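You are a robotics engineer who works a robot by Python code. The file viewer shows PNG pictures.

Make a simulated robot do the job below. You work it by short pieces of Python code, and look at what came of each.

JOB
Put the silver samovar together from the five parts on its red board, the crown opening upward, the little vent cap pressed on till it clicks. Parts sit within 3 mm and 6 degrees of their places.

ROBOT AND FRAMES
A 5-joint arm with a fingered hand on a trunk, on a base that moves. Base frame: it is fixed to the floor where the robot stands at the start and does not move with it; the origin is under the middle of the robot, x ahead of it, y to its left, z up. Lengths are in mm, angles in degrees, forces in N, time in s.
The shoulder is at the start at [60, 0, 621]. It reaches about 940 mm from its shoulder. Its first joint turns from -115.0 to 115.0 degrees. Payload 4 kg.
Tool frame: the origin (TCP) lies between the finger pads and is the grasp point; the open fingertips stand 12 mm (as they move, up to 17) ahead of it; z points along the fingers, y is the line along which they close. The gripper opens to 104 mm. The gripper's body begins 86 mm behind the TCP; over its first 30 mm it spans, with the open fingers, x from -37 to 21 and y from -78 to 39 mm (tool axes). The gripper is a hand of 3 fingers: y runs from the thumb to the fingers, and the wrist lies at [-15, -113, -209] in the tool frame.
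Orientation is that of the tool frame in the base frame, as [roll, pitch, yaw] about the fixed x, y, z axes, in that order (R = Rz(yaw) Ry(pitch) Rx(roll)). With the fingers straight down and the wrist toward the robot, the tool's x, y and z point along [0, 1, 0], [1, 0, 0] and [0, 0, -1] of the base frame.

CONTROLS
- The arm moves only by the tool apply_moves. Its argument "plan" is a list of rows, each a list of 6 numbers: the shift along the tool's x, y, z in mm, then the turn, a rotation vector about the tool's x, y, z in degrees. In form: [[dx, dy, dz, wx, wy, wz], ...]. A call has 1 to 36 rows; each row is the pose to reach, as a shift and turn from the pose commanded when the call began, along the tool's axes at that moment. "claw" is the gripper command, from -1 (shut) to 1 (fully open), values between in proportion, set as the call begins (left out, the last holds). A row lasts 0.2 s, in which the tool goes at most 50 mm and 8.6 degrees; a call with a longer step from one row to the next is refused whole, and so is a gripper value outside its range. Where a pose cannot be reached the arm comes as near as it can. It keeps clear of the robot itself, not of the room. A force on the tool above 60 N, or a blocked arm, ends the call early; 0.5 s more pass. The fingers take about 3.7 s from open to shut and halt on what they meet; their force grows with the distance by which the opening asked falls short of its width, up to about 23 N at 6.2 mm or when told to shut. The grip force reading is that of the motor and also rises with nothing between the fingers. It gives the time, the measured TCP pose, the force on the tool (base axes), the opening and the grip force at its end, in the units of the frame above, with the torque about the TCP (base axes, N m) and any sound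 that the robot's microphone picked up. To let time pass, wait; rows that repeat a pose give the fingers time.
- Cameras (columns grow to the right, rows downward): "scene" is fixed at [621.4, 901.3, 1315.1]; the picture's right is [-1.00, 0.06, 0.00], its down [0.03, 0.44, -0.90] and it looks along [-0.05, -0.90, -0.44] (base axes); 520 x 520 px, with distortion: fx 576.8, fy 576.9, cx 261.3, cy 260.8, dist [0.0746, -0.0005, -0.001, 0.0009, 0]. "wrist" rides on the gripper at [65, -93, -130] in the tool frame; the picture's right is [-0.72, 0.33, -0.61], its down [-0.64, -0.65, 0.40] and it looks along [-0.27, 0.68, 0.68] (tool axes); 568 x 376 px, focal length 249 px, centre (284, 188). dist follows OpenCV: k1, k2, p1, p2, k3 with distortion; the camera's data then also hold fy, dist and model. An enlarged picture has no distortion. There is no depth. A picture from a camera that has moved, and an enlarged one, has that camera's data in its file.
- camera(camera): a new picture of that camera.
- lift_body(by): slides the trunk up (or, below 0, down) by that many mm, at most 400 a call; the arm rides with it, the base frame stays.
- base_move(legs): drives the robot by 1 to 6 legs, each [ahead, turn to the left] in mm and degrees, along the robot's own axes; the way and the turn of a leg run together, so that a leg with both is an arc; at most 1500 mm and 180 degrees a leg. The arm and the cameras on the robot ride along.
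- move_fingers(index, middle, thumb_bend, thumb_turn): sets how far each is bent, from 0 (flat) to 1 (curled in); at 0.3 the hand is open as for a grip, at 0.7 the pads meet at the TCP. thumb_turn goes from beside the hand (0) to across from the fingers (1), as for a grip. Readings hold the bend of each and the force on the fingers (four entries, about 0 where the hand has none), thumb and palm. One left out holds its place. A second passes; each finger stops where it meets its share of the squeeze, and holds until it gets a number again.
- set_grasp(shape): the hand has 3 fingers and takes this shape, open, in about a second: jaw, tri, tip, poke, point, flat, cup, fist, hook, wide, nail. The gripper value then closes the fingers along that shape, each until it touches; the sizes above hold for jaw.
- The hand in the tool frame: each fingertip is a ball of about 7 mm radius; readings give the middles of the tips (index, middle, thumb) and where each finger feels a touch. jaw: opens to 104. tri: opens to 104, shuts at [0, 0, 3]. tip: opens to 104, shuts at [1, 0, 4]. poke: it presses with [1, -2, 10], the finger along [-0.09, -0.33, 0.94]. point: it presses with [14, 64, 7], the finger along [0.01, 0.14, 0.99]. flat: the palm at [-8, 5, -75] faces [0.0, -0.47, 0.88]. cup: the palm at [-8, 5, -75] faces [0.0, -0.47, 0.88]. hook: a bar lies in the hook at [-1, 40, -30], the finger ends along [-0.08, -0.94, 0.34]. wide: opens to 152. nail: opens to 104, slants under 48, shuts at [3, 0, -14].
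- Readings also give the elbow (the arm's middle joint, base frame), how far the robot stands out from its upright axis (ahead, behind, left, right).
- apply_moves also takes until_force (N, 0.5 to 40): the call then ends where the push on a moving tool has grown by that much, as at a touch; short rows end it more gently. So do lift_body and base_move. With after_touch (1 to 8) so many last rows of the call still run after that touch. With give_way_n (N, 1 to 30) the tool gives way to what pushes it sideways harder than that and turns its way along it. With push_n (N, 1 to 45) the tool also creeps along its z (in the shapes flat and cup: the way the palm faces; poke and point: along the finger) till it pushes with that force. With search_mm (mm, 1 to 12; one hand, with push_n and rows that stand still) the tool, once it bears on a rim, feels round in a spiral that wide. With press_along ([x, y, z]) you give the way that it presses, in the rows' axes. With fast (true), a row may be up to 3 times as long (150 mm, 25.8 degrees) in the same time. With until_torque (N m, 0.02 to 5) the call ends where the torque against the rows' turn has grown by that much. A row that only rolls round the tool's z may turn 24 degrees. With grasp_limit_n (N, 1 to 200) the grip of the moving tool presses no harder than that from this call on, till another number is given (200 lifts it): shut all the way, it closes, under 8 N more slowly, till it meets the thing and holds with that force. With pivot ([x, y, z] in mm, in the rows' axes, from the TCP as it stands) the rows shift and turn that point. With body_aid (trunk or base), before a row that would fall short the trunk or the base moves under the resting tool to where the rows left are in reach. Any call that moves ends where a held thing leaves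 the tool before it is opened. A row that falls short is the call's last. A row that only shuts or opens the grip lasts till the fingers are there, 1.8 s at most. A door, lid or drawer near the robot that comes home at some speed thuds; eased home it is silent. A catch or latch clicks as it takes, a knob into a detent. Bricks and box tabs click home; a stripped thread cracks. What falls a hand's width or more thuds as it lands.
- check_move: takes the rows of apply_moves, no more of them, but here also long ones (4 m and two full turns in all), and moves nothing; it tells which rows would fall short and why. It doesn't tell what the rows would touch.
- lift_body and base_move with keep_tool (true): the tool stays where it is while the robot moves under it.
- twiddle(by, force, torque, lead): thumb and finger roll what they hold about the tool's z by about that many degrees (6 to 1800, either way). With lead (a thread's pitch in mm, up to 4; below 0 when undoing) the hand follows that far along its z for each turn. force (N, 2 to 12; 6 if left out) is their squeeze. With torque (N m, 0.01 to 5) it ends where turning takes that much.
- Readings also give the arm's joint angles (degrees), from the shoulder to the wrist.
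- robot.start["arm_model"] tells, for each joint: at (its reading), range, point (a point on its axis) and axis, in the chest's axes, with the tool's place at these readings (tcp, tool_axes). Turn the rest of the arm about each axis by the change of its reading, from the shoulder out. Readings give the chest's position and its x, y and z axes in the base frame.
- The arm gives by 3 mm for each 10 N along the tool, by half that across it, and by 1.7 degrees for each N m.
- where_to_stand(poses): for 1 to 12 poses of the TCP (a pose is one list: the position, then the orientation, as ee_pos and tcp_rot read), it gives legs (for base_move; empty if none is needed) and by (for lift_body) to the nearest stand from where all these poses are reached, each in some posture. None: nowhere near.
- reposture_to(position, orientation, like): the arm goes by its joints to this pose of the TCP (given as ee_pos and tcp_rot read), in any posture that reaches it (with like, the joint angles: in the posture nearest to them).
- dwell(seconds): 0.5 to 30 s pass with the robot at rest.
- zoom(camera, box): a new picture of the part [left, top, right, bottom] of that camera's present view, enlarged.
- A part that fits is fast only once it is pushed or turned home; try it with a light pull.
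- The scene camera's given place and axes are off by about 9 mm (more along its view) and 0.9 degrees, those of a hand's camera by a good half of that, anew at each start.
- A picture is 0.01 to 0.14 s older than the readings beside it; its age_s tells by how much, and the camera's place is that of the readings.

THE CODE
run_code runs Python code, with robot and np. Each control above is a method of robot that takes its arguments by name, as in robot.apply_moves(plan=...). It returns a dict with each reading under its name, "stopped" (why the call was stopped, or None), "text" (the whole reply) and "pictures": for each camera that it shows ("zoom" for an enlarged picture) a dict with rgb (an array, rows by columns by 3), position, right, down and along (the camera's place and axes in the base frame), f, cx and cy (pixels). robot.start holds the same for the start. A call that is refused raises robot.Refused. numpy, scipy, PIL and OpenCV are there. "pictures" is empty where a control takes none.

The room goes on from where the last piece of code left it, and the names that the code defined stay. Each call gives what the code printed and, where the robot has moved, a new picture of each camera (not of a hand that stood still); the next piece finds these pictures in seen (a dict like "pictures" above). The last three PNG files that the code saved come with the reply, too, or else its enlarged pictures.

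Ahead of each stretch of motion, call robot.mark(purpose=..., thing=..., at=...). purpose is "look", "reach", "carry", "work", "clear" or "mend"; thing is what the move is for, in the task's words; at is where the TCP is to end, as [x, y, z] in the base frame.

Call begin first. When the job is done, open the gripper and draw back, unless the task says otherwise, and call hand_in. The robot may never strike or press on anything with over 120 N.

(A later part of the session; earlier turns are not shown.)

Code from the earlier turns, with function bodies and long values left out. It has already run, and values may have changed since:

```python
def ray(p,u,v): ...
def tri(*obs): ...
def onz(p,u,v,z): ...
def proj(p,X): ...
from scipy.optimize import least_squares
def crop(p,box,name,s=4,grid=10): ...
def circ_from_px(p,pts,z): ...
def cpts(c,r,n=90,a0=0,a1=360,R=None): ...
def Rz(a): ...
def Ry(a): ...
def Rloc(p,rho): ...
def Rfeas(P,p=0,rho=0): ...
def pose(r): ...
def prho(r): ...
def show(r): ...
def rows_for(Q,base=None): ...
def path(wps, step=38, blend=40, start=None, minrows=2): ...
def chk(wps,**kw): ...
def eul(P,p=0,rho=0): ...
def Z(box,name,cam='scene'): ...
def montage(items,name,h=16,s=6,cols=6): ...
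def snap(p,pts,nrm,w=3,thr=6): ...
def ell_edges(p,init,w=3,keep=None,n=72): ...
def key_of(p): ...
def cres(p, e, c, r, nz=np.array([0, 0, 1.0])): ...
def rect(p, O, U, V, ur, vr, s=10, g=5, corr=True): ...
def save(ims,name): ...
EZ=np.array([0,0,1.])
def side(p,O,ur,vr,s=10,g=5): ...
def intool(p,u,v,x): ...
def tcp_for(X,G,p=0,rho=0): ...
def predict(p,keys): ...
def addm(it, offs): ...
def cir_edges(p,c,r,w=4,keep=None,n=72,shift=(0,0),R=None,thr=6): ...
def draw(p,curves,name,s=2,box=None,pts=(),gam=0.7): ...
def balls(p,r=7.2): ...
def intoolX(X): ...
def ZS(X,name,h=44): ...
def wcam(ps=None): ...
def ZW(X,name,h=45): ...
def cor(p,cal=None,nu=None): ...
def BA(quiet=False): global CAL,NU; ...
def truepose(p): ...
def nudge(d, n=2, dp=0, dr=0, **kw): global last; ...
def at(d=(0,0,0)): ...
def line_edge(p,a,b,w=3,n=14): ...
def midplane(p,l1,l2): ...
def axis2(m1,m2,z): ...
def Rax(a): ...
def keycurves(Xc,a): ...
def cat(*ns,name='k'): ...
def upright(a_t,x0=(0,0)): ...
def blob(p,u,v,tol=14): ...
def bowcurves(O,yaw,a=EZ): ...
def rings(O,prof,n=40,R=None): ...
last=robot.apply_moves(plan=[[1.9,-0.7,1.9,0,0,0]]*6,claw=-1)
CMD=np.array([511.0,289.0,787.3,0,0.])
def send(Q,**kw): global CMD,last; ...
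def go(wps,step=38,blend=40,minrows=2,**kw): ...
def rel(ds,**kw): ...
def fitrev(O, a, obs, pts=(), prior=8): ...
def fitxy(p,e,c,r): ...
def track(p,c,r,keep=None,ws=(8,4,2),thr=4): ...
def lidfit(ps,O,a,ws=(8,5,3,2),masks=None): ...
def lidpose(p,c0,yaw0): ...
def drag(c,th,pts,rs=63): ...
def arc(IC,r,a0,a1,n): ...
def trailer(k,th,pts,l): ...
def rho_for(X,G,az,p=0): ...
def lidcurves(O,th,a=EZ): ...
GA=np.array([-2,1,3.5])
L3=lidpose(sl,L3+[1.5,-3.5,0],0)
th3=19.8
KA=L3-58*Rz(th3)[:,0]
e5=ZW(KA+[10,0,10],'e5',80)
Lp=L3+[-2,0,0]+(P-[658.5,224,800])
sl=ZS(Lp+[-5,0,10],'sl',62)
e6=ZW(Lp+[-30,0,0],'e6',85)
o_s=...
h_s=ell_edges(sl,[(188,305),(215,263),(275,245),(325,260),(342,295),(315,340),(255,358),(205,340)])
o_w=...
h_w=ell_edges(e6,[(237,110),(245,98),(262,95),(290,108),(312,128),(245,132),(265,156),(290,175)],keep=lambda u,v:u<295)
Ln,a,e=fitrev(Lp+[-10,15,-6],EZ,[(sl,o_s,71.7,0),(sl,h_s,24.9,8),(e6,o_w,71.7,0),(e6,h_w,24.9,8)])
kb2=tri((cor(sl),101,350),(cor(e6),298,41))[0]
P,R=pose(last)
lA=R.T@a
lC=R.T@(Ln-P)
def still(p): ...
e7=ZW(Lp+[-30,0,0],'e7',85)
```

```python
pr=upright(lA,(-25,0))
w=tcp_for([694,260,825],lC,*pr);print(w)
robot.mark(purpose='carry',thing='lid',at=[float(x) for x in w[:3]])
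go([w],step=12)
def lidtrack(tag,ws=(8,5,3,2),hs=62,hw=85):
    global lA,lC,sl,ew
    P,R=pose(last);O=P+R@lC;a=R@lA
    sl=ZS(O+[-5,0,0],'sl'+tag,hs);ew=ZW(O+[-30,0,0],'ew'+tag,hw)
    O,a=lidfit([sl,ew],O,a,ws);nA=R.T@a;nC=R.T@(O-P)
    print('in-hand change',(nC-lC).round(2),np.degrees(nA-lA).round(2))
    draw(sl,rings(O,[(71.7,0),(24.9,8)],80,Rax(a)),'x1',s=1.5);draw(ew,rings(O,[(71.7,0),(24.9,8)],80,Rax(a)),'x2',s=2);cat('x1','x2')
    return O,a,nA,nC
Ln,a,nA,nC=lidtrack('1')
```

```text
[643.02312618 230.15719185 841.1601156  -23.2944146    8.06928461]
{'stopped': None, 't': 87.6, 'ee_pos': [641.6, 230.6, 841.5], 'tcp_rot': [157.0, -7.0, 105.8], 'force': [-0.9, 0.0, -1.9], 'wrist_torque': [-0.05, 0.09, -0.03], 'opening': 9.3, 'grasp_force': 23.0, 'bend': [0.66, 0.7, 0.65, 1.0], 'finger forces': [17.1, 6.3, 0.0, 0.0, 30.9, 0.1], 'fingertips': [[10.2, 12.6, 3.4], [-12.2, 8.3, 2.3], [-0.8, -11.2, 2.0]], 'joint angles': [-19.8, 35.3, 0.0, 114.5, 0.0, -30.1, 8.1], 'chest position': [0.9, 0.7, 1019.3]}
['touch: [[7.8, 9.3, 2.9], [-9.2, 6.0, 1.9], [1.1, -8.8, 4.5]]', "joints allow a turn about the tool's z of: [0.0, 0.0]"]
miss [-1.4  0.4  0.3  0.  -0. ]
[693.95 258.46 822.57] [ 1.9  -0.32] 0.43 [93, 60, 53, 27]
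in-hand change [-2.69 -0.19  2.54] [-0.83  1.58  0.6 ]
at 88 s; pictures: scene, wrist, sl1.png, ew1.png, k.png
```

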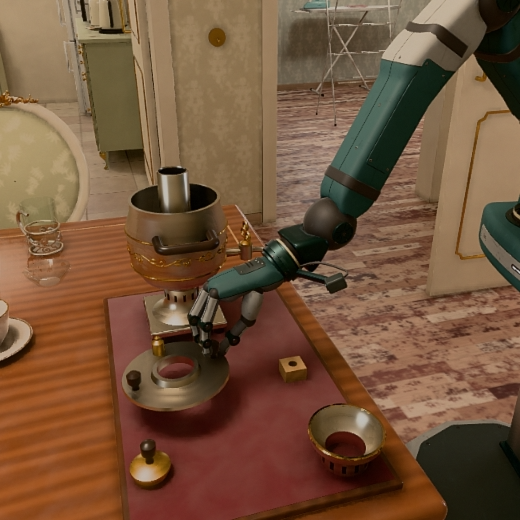

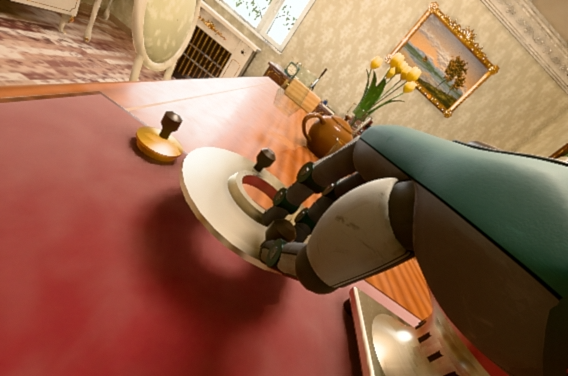

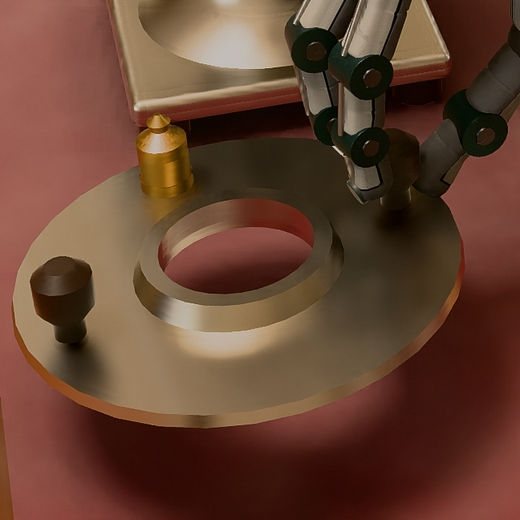

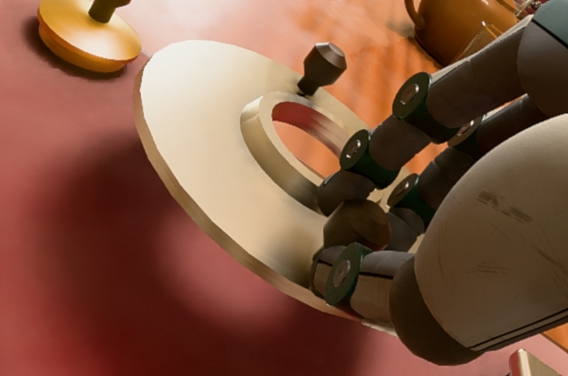

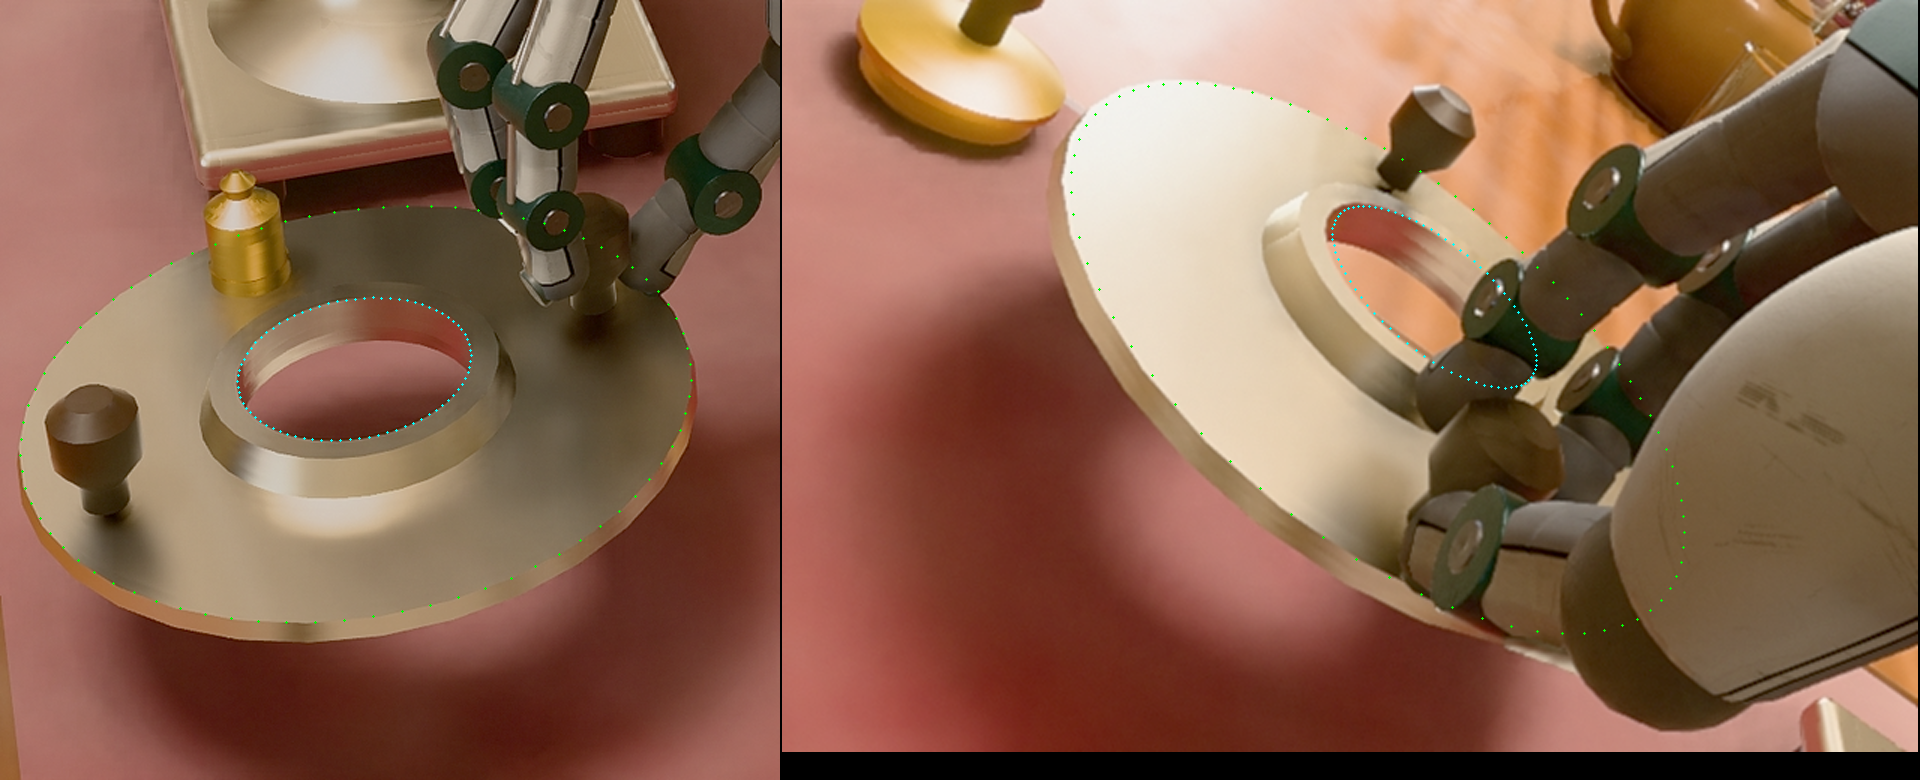

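```python
lA,lC=nA,nC
bx=[235,180,355,280]
g0=Z(bx,'g0','wrist')
last=robot.dwell(seconds=3);show(last)
g1=Z(bx,'g1','wrist')
Ln,a,nA,nC=lidtrack('1',ws=(5,3,2))
f_=lambda p:(255*(p['rgb']/255.)**0.55).astype(np.uint8)
save([f_(g0),f_(g1),np.clip(128+2*(f_(g1).astype(int)-f_(g0)),0,255).astype(np.uint8)],'g')
```

```text
{'stopped': None, 't': 90.6, 'ee_pos': [641.9, 230.6, 840.5], 'tcp_rot': [156.8, -7.1, 105.9], 'force': [0.8, 0.0, -0.5], 'wrist_torque': [-0.03, 0.01, -0.02], 'opening': 6.2, 'grasp_force': 23.1, 'bend': [0.74, 0.56, 0.68, 1.0], 'finger forces': [33.4, 29.4, 0.1, 0.0, 26.1, 0.0], 'fingertips': [[5.2, -3.4, -1.2], [-6.9, 21.1, 7.9], [-4.2, -2.6, -0.3]], 'joint angles': [-19.8, 35.3, 0.0, 114.5, 0.0, -30.2, 8.1], 'chest position': [0.9, 0.6, 1019.3]}
['mean force: [-0.07, -0.07, -1.6]', 'touch: [[2.9, 4.4, -2.0], [-6.4, 17.7, 6.9], [-4.2, -1.2, 0.8]]']
[695.14 257.31 820.7 ] [2.63 0.95] 0.52 [21, 6, 9, 16]
in-hand change [-1.58  0.1   1.03] [1.11 1.08 0.66]
at 91 s; pictures: scene, wrist, ew1.png, k.png, g.png
```

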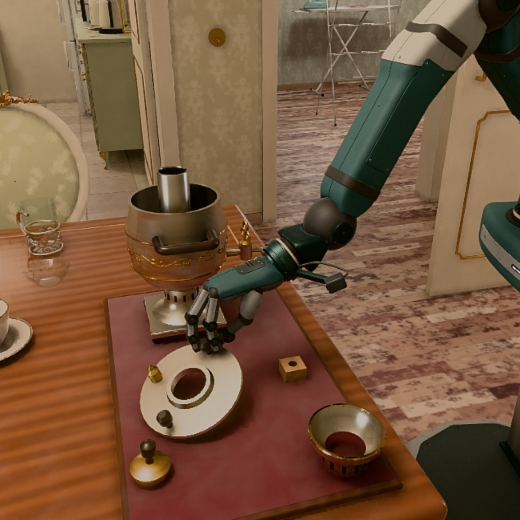

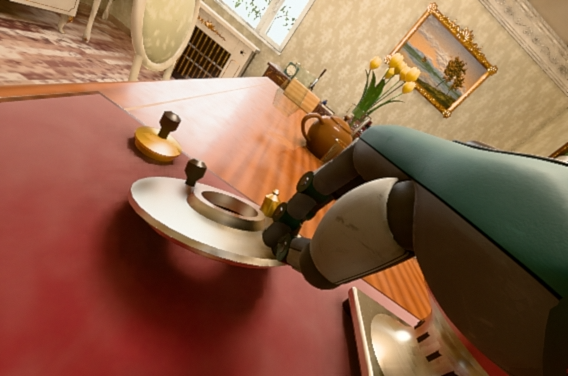

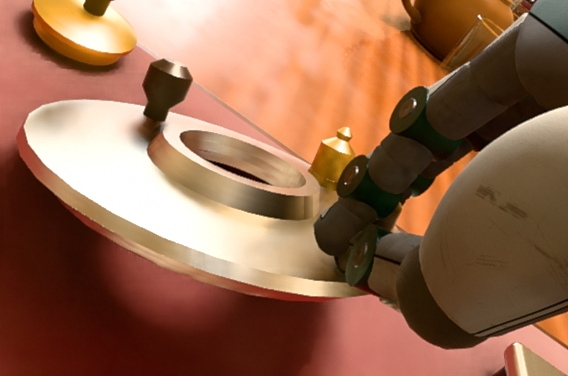

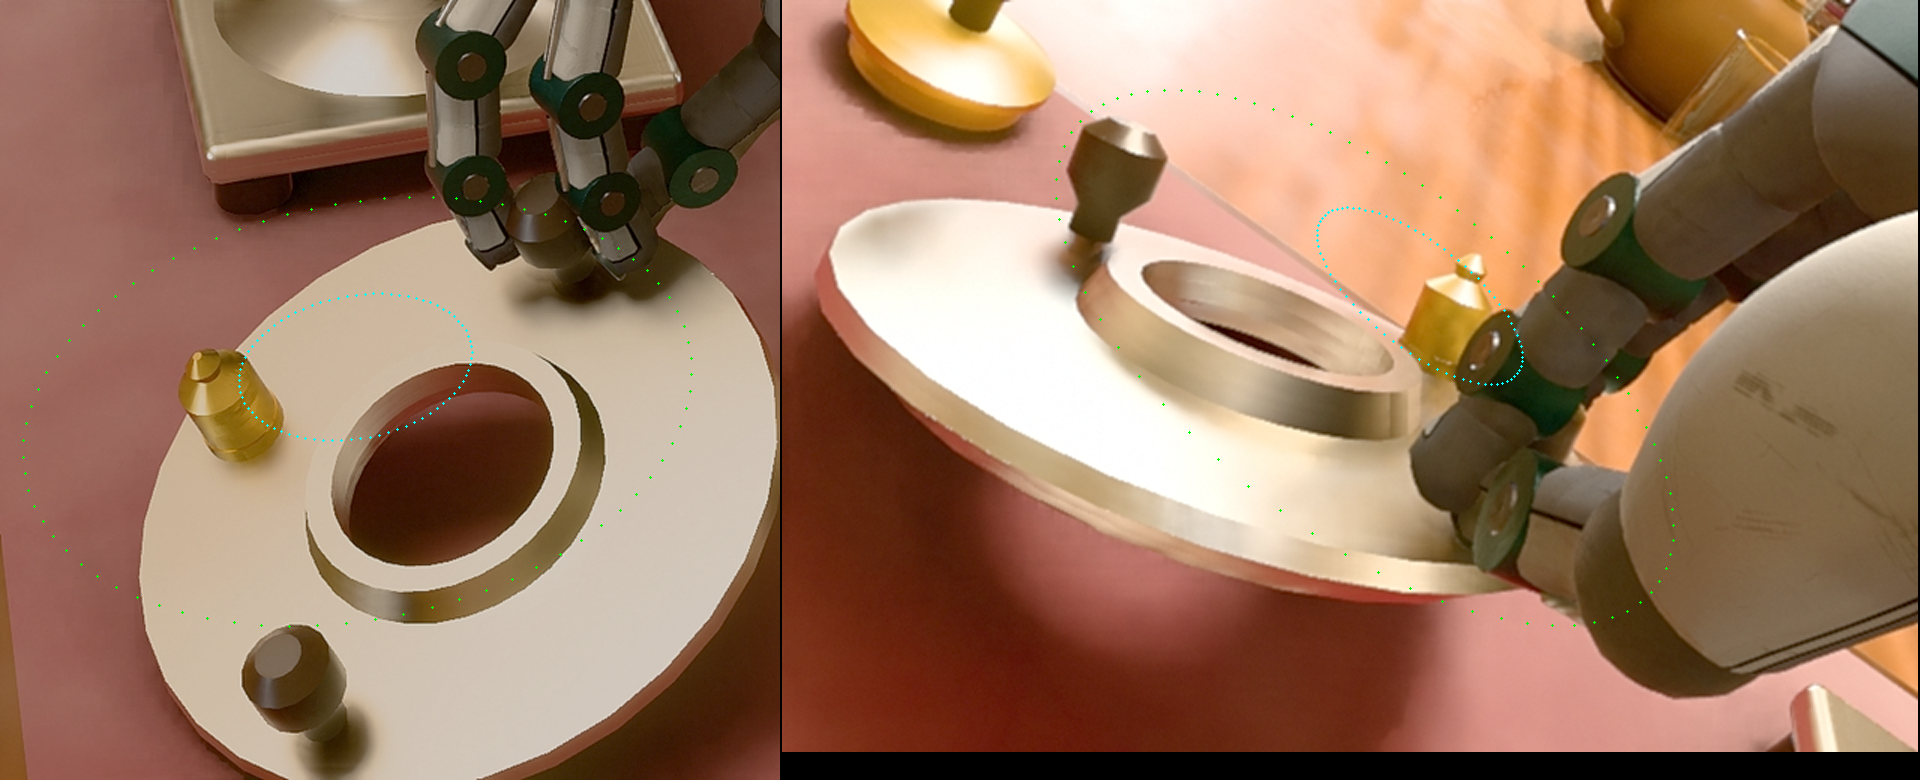

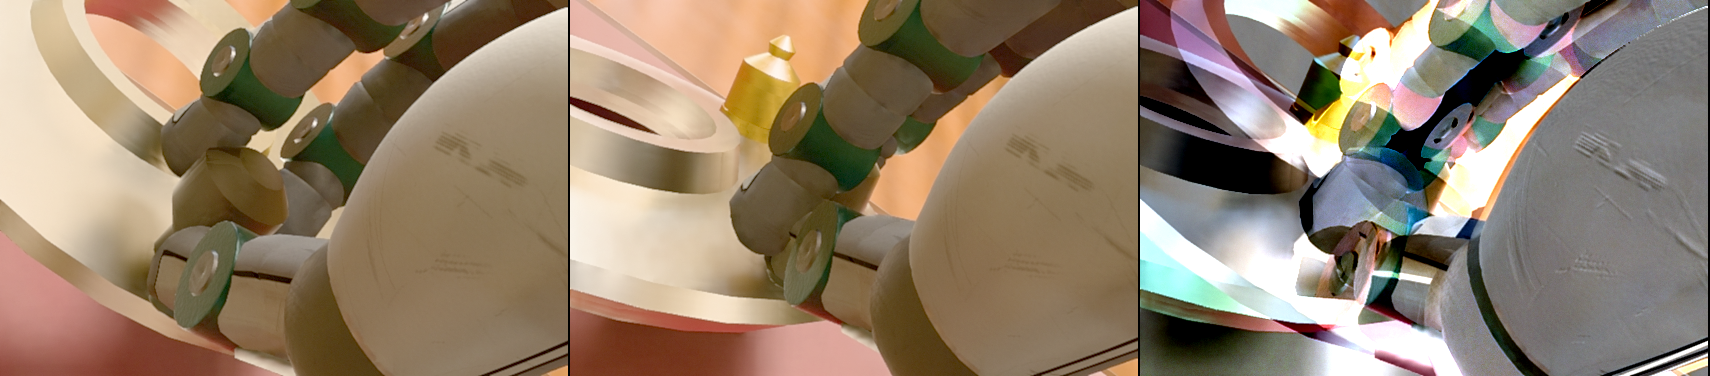

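```python
k_=1/1.5
o_s=ell_edges(sl,np.array([(143,550),(175,440),(250,335),(340,262),(440,222),(680,235),(745,300),(772,400),(745,545),(660,670),(540,750),(200,715),(155,640)])*k_,keep=lambda u,v:not(300<u<450 and v<170) and not(115<u<175 and v<290))
h_s=ell_edges(sl,np.array([(332,500),(360,428),(420,378),(480,364),(535,385),(553,435),(525,505),(460,555),(400,565),(350,545)])*k_)
o_w=ell_edges(ew,[(24,125),(40,106),(80,99),(130,105),(200,119),(290,150),(40,158),(100,205),(180,248),(260,272),(330,282)],keep=lambda u,v:u<305 and not(140<u<175 and v<130))
h_w=ell_edges(ew,[(180,138),(200,130),(245,140),(285,160),(305,180),(285,188),(240,180),(200,160)])
Ln,a,e=fitrev([680,272,803],np.array([.25,.35,1]),[(sl,o_s,71.7,0),(sl,h_s,24.9,8),(ew,o_w,71.7,0),(ew,h_w,24.9,8)]);print(Ln,np.degrees(np.arcsin(a[:2])),e)
kb2=tri((cor(sl),278*k_,659*k_),(cor(ew),171,62.5));print(kb2);ub=(kb2[0]-26*a-Ln)/58;print(ub,np.degrees(np.arctan2(ub[1],ub[0])))
sp=np.vstack([cpts(Ln-12*a,64.5,R=Rax(a)),cpts(Ln-4*a,72,R=Rax(a))]);print('lowest',sp[sp[:,2].argmin()])
kA_=Ln-58*ub+14*a;print(kA_,intoolX(kA_))
draw(sl,rings(Ln,[(71.7,0),(24.9,8)],80,Rax(a)),'x1',s=1.5);draw(ew,rings(Ln,[(71.7,0),(24.9,8),(64.5,-10),(63,-12)],80,Rax(a)),'x2',s=2);cat('x1','x2')
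```

```text
[675.14277683 271.10175529 806.64011669] [14.99017291 16.1060202 ] 0.5125286353608733
(array([706. , 329.8, 808.7]), [3.2, 3.2])
[ 0.41607303  0.88767998 -0.37926448] 64.88659209738294
lowest [711.45927291 312.58592211 771.08134821]
[654.63168848 223.50013471 841.5913456 ] [-10.1  10.4   1.9]
at 91 s; pictures: k.png
```

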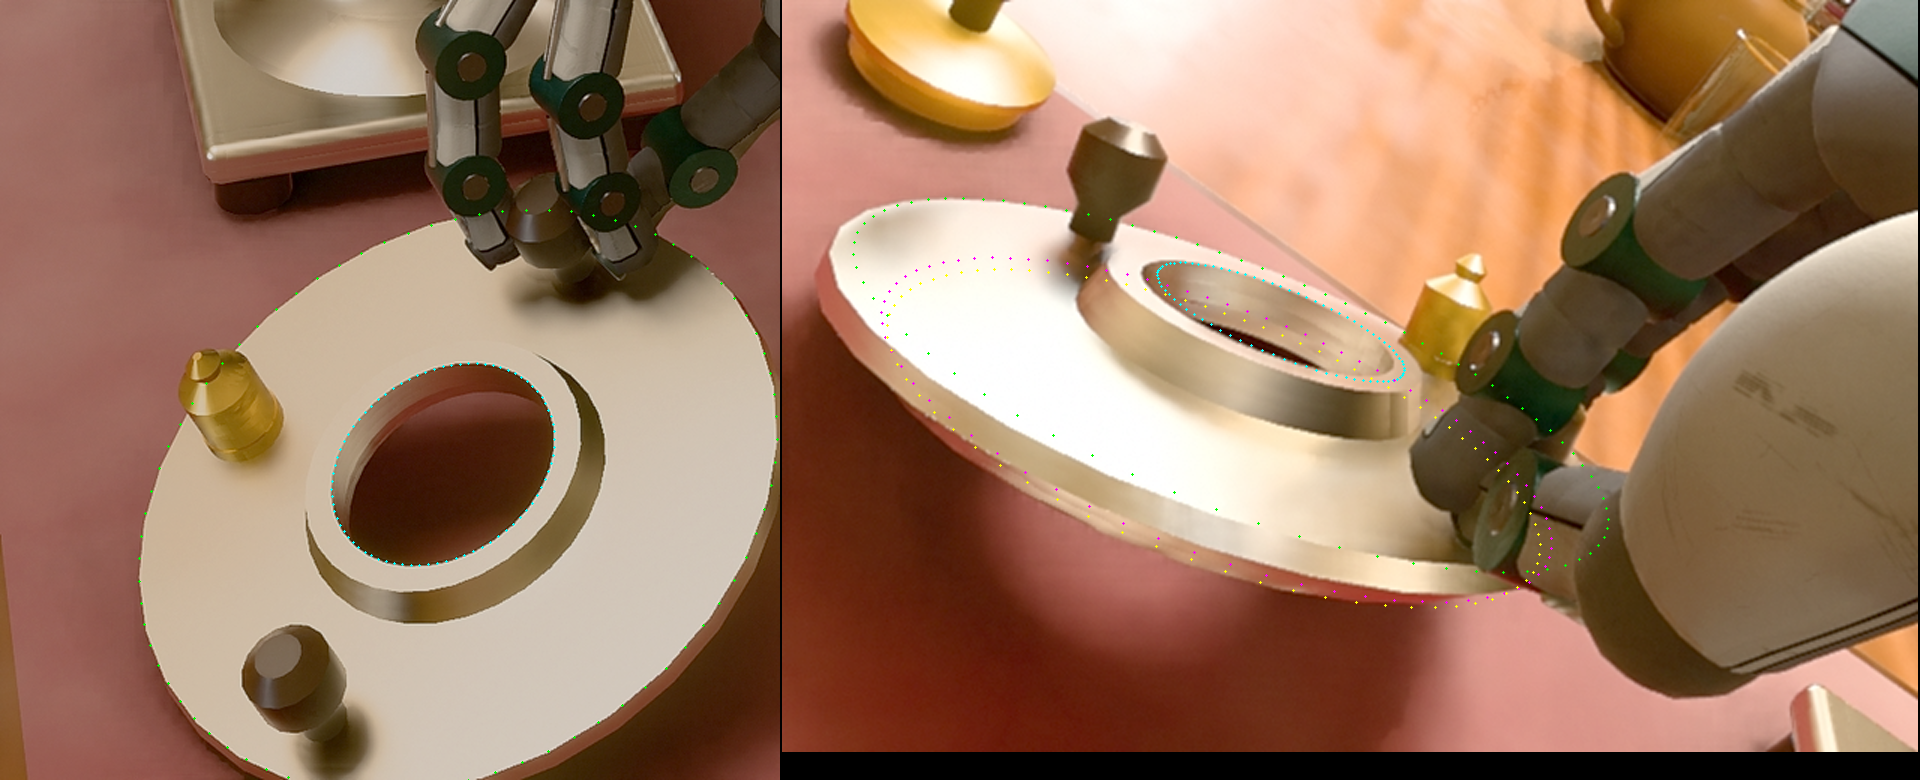

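```python
def fitrev(O,a,obs,pts=(),first=False):
    def f(x):
        a=np.r_[x[3:5],1];a/=np.linalg.norm(a)
        return np.concatenate([cres(cor(p),e,x[:3]+a*z,r,a) for p,e,r,z in obs]+[3*(proj(cor(p),x[:3]+a*z)-[u,v]) for p,u,v,z in pts])
    x=np.r_[O,a[0]/a[2],a[1]/a[2]]
    if first:x=least_squares(f,x,loss='soft_l1',f_scale=3,x_scale=[1,1,1,.02,.02]).x
    s=least_squares(f,x,loss='cauchy',f_scale=1.0,x_scale=[1,1,1,.02,.02]);a=np.r_[s.x[3:5],1];a/=np.linalg.norm(a)
    return s.x[:3],a,np.median(np.abs(s.fun))
Ln,a,e=fitrev([675,276,810],a,[(sl,o_s,71.7,0),(sl,h_s,24.9,8),(ew,o_w,71.7,0),(ew,h_w,24.9,8)],first=True);print(Ln,np.degrees(np.arcsin(a[:2])),e)
print(fitrev(Ln,a,[(sl,o_s,71.7,0),(sl,h_s,24.9,8)]),fitrev(Ln,a,[(ew,o_w,71.7,0),(ew,h_w,24.9,8)],first=True))
sl2=ZS(Ln,'sl2',62);r=robot.camera(camera='wrist');print(r['text']);ew2=ZW(Ln+[-15,-10,0],'ew2',85)
draw(sl2,rings(Ln,[(71.7,0),(24.9,8)],80,Rax(a)),'x1',s=1.5);draw(ew2,rings(Ln,[(71.7,0),(24.9,8)],80,Rax(a)),'x2',s=2);cat('x1','x2')
```

```text
[675.14278612 271.101723   806.64008488] [14.99010548 16.10600929] 0.5125406923878513
(array([675.08331647, 271.54600427, 807.09828522]), array([0.26842829, 0.27997362, 0.92171635]), np.float64(0.19115128096096418)) (array([673.14683389, 273.06642415, 806.80006578]), array([0.24758474, 0.29424091, 0.92310567]), np.float64(0.23212442373859077))
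taken
at 91 s; pictures: sl2.png, ew2.png, k.png
```

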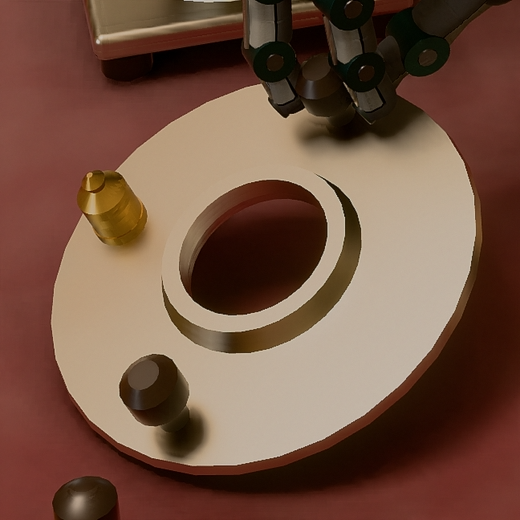

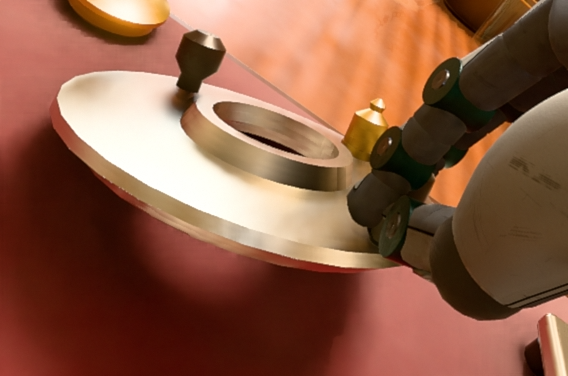

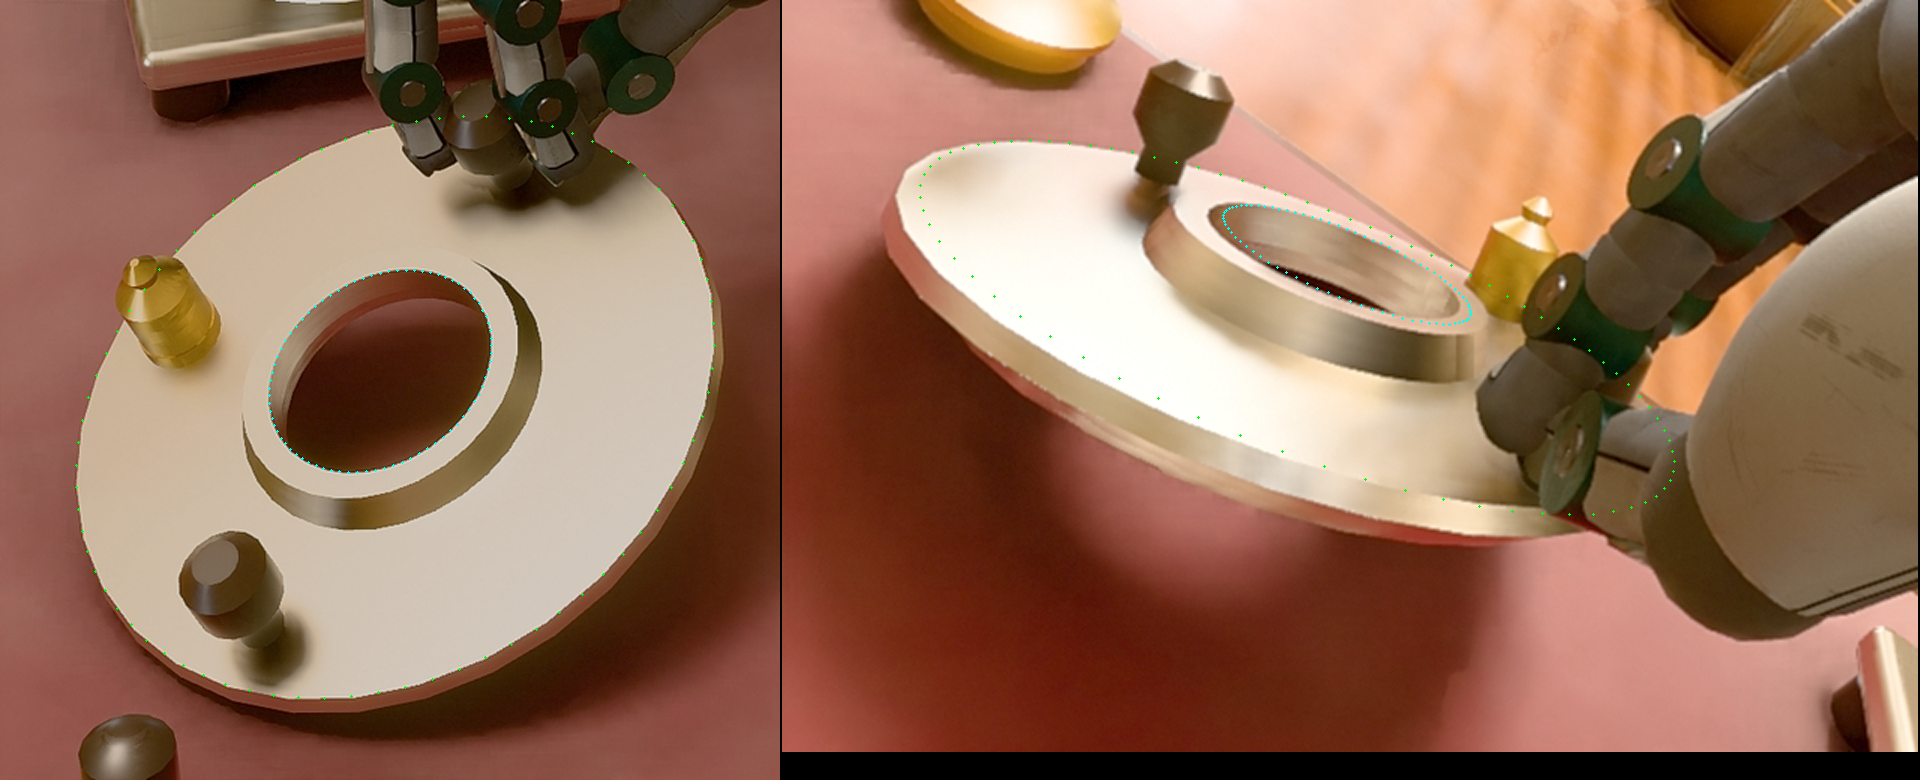

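```python
Gk=np.array([-10.1,10.4,1.9]);k0=kA_.copy();k1=np.array([640,225,798.0])
ts=[0.05,0.14,0.26,0.39,0.52,0.65,0.77,0.87,0.94,0.98,1.0]
Q=[tcp_for(k0+(k1-k0)*t,Gk,-23.3-9*t,8+6*t) for t in ts]
print(robot.check_move(plan=rows_for(Q))['text'])
robot.mark(purpose='mend',thing='lid',at=[float(x) for x in Q[-1][:3]])
send(Q,until_force=5)
sl=ZS([668,272,795],'sl',62)
```

```text
every row is in reach
fingertips at the last pose, as now bent (base frame): [[623.0, 237.0, 798.0], [652.0, 230.0, 800.0], [627.0, 228.0, 796.0]]
{'stopped': 'stopped in row 6: the held thing left the tool; the commanded pose is now the measured one', 't': 92.0, 'ee_pos': [633.6, 232.6, 818.6], 'tcp_rot': [152.4, -10.1, 105.2], 'force': [0.1, 0.1, -0.5], 'wrist_torque': [-0.02, 0.01, 0.0], 'opening': 0.0, 'grasp_force': 22.6, 'bend': [0.73, 0.71, 0.72, 1.0], 'finger forces': [0.0, 0.1, 0.0, 0.1, 0.1, 0.0], 'fingertips': [[6.9, -2.5, 0.1], [-11.4, 5.2, 3.9], [-2.4, 2.9, -2.1]], 'joint angles': [-20.0, 39.4, 0.0, 117.2, 0.0, -41.6, 11.1], 'chest position': [0.9, 0.7, 1019.3]}
["joints allow a turn about the tool's z of: [0.0, 0.0]", 'stopped in row 6: the held thing left the tool; the commanded pose is now the measured one']
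miss [ 5.9 -0.2 22.1  4.3 -2.8]
at 92 s; pictures: scene, wrist, sl.png
```

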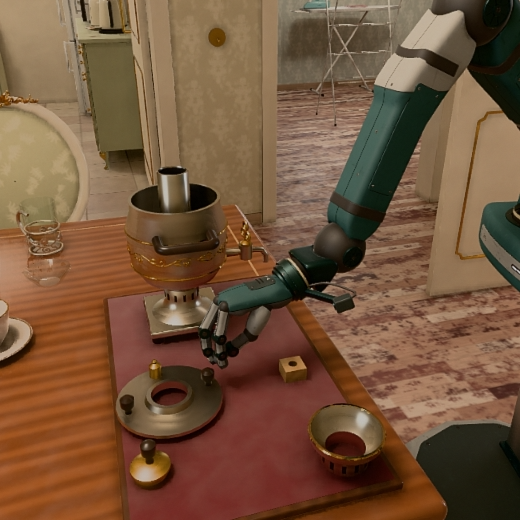

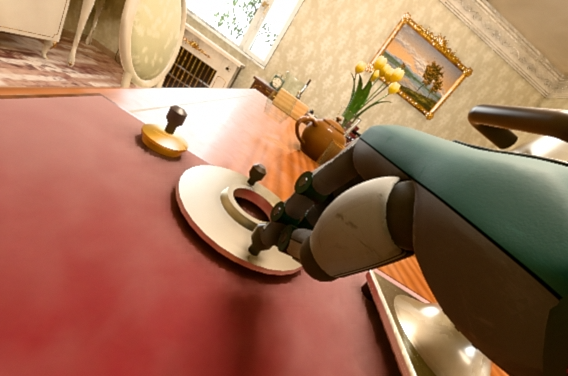

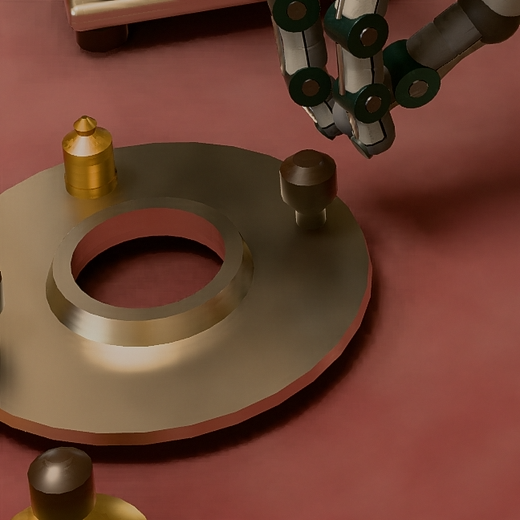

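```python
sl=ZS([704,264,795],'sl',58)
L4=lidpose(sl,[705,263],0)
draw(sl,lidcurves(L4,38),'k',s=2)
```

```text
[704.83077096 264.37835647 784.4       ] [704.86022708 264.44639182 792.4       ]
at 92 s; pictures: sl.png, k.png
```

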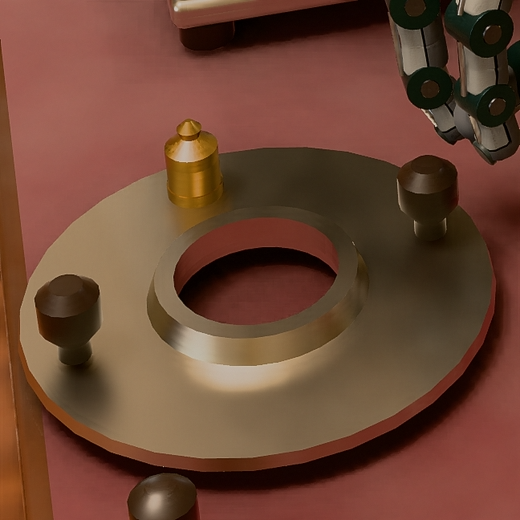

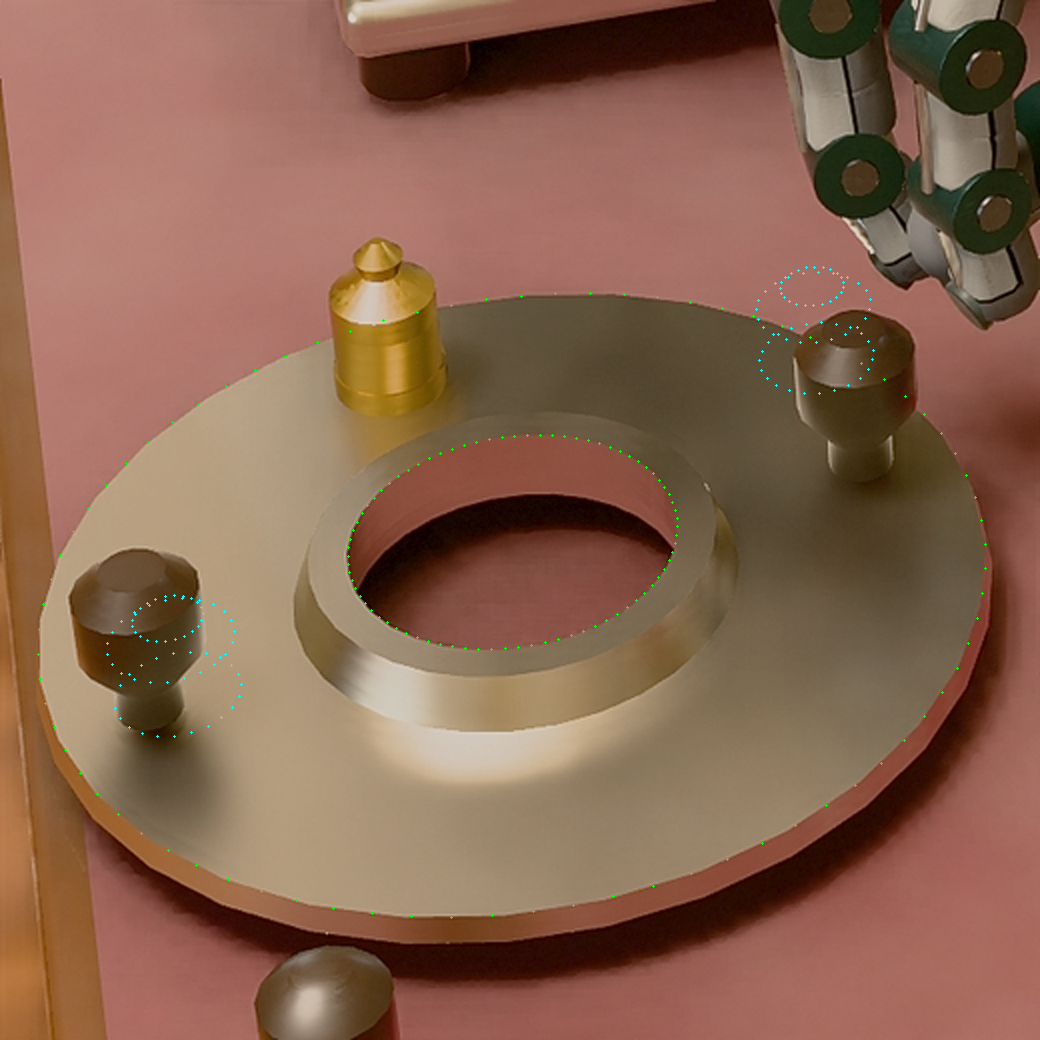

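```python
ka=onz(cor(sl),428,164.5,810.3);kb2=onz(cor(sl),66,285.5,810.3);th4=np.degrees(np.arctan2(*(kb2-ka)[1::-1]));KA=L4-58*Rz(th4)[:,0];print(th4,KA,intoolX(KA+[0,0,14.5]))
LP=-22;IC=KA+130*Rz(th4)[:,0];HK=np.array([0,0,15.5])
def az_at(X):return np.degrees(np.arctan2(*Rfeas(tcp_for(X+HK,GA,LP,0)[:3],LP,0)[1::-1,1]))
thT=least_squares(lambda t:t[0]-(az_at(IC-130*Rz(t[0])[:,0])-4.5),[20]).x[0];print(thT)
Gs=np.array([15.3,-4.3,1.5])
w0=tcp_for(KA+HK,Gs+[6,0,0],LP,0)
Q=list(path([w0+[-10,-4,10,-2,3],w0],step=10,blend=8,start=CMD))+[tcp_for(X+HK,Gs,LP,0) for X in [KA]+arc(IC,130,th4+180,thT+180,5)]
print([intoolX(KA+HK)]+[(Rfeas(q[:3],q[3],q[4]).T@(KA+HK-q[:3])).round() for q in Q])
robot.mark(purpose='mend',thing='lid',at=[float(x) for x in Q[-1][:3]])
send(Q,claw=-0.93,grasp_limit_n=12)
KA=IC-130*Rz(thT)[:,0];Lp=KA+58*Rz(thT)[:,0]
sl=ZS(Lp+[-5,0,10],'sl',58);L4=lidpose(sl,Lp,0)
draw(sl,lidcurves(L4,thT)+balls(sl),'k',s=2)
```

```text
25.03832550905101 [652.31078333 239.8993765  784.4       ] [-1.3  8.5 26.8]
17.845577585437074
[array([-1.2,  9. , 25.9]), array([ 0.,  8., 25.]), array([ 3.,  7., 24.]), array([ 7.,  6., 22.]), array([11.,  4., 21.]), array([16.,  2., 18.]), array([19.,  1., 16.]), array([21., -1., 11.]), array([21., -2.,  7.]), array([21., -4.,  3.]), array([21., -4.,  1.]), array([15., -4.,  1.]), array([13., -4.,  2.]), array([10., -4.,  2.]), array([ 5., -4.,  2.]), array([ 1., -4.,  2.]), array([-1., -4.,  2.])]
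{'stopped': None, 't': 95.7, 'ee_pos': [657.5, 241.7, 802.4], 'tcp_rot': [158.0, 0.0, 110.6], 'force': [-0.5, -0.2, 0.1], 'wrist_torque': [0.01, 0.0, -0.02], 'opening': 5.4, 'grasp_force': 0.1, 'bend': [0.69, 0.68, 0.67, 1.0], 'finger forces': [0.1, 0.0, 0.0, 0.1, 0.5, 0.1], 'fingertips': [[6.5, 9.1, 4.5], [-11.4, 9.4, 4.4], [0.0, -10.0, 2.1]], 'joint angles': [-20.7, 42.0, 0.0, 108.9, 0.0, -29.9, 0.0], 'chest position': [0.8, 0.6, 1019.3]}
['touch: [-, -, [6.5, -6.2, 4.4]]', "joints allow a turn about the tool's z of: [0.0, 0.0]"]
miss [ 2.5 -0.3 -0.5  0.   0. ]
[702.45959944 271.71379886 784.4       ] [702.4355076  271.79224225 792.4       ]
at 96 s; pictures: scene, wrist, sl.png, k.png
```

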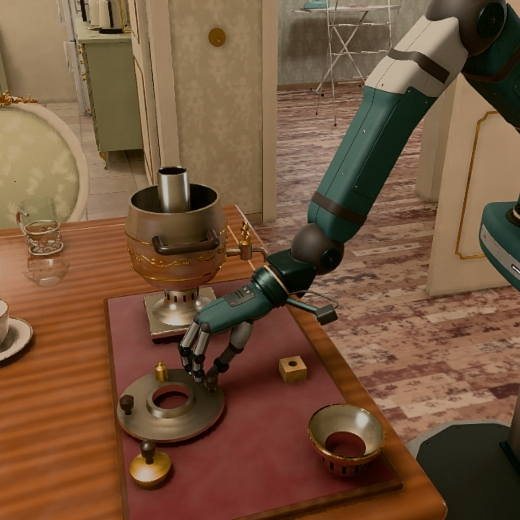

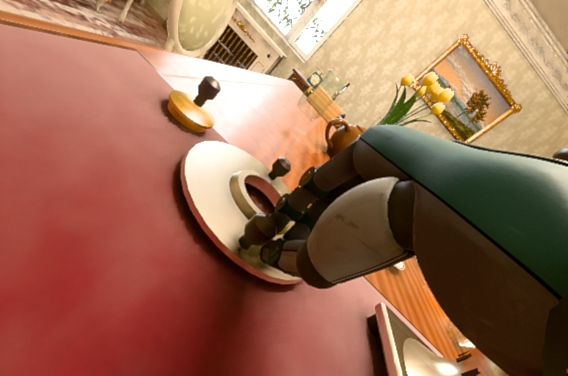

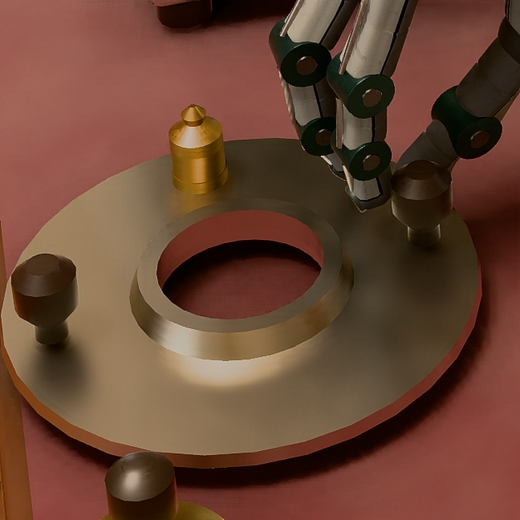

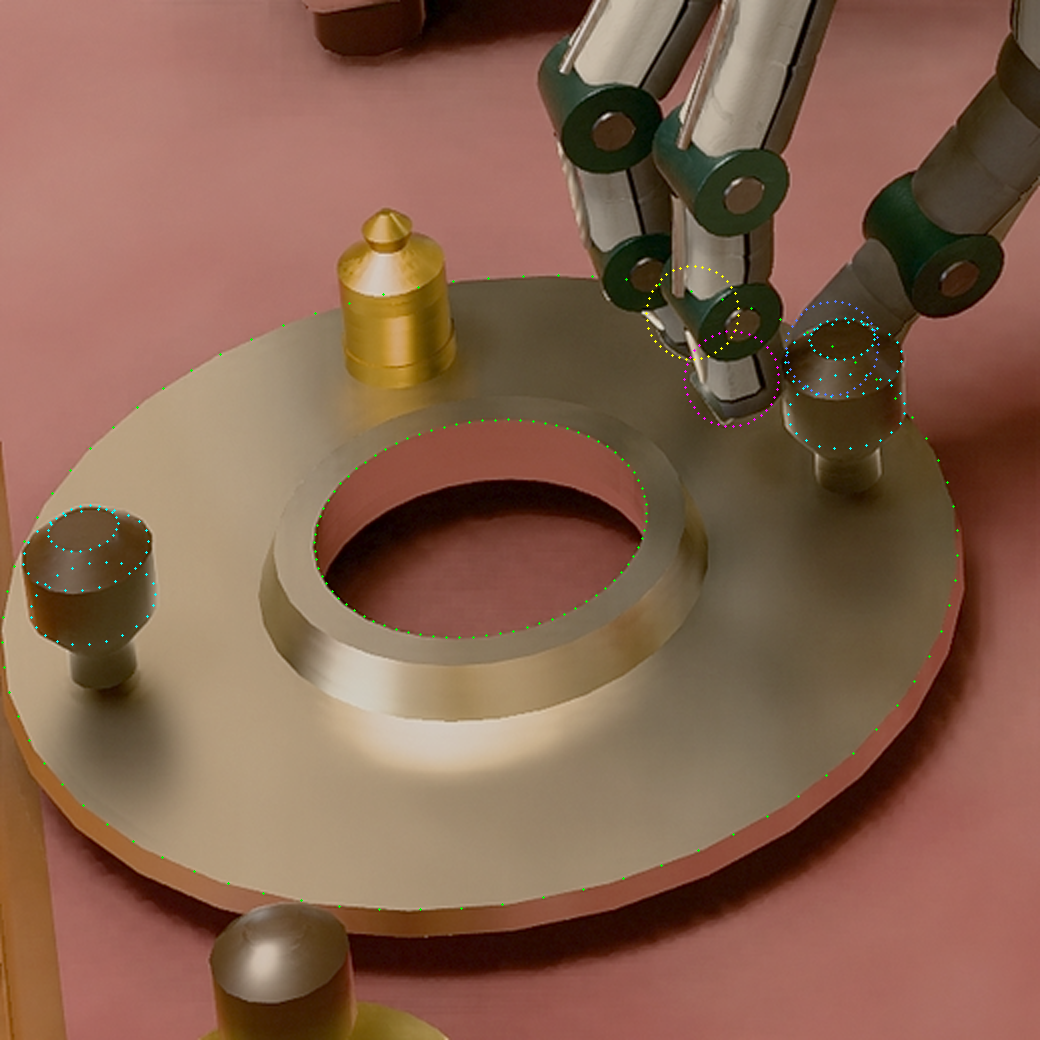

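```python
th4=17.9;KA=L4-58*Rz(th4)[:,0];HK=np.array([0,0,15.3])
w=tcp_for(KA+HK,[-1.0,0.3,3.5],LP,0);print(w,CMD)
robot.mark(purpose='reach',thing='lid',at=[float(x) for x in w[:3]])
send([CMD+(w-CMD)*t for t in (0,0,0.1,0.35,0.65,0.88,1)],claw=-0.46)
print(intoolX(KA+HK))
sl=ZS(KA+[10,0,15],'sl',44);e5=ZW(KA+[0,0,12],'e5',50)
draw(sl,lidcurves(L4,th4)+balls(sl),'x1',s=1.5);draw(e5,lidcurves(L4,th4)+balls(e5),'x2',s=2);cat('x1','x2')
```

```text
[645.3941057  254.29308886 802.83276151 -22.           0.        ] [655.7377405  241.90459612 802.75110889 -21.99998957   0.01463823]
{'stopped': None, 't': 97.8, 'ee_pos': [646.6, 253.7, 802.4], 'tcp_rot': [158.0, 0.0, 112.0], 'force': [-0.4, 0.6, 0.2], 'wrist_torque': [-0.01, 0.02, 0.01], 'opening': 30.1, 'grasp_force': 0.1, 'bend': [0.59, 0.59, 0.58, 1.0], 'finger forces': [0.1, 0.0, 0.0, 0.0, 0.0, 0.1], 'fingertips': [[5.9, 21.3, 3.9], [-11.5, 21.2, 3.8], [-0.2, -22.5, 2.5]], 'joint angles': [-22.1, 41.7, 0.0, 109.9, 0.0, -30.6, 0.1], 'chest position': [0.7, 0.7, 1019.3]}
["joints allow a turn about the tool's z of: [0.0, 0.0]"]
miss [ 1.2 -0.6 -0.4  0.   0. ]
[ 0.  -0.4  2.8]
at 98 s; pictures: scene, wrist, sl.png, e5.png, k.png
```

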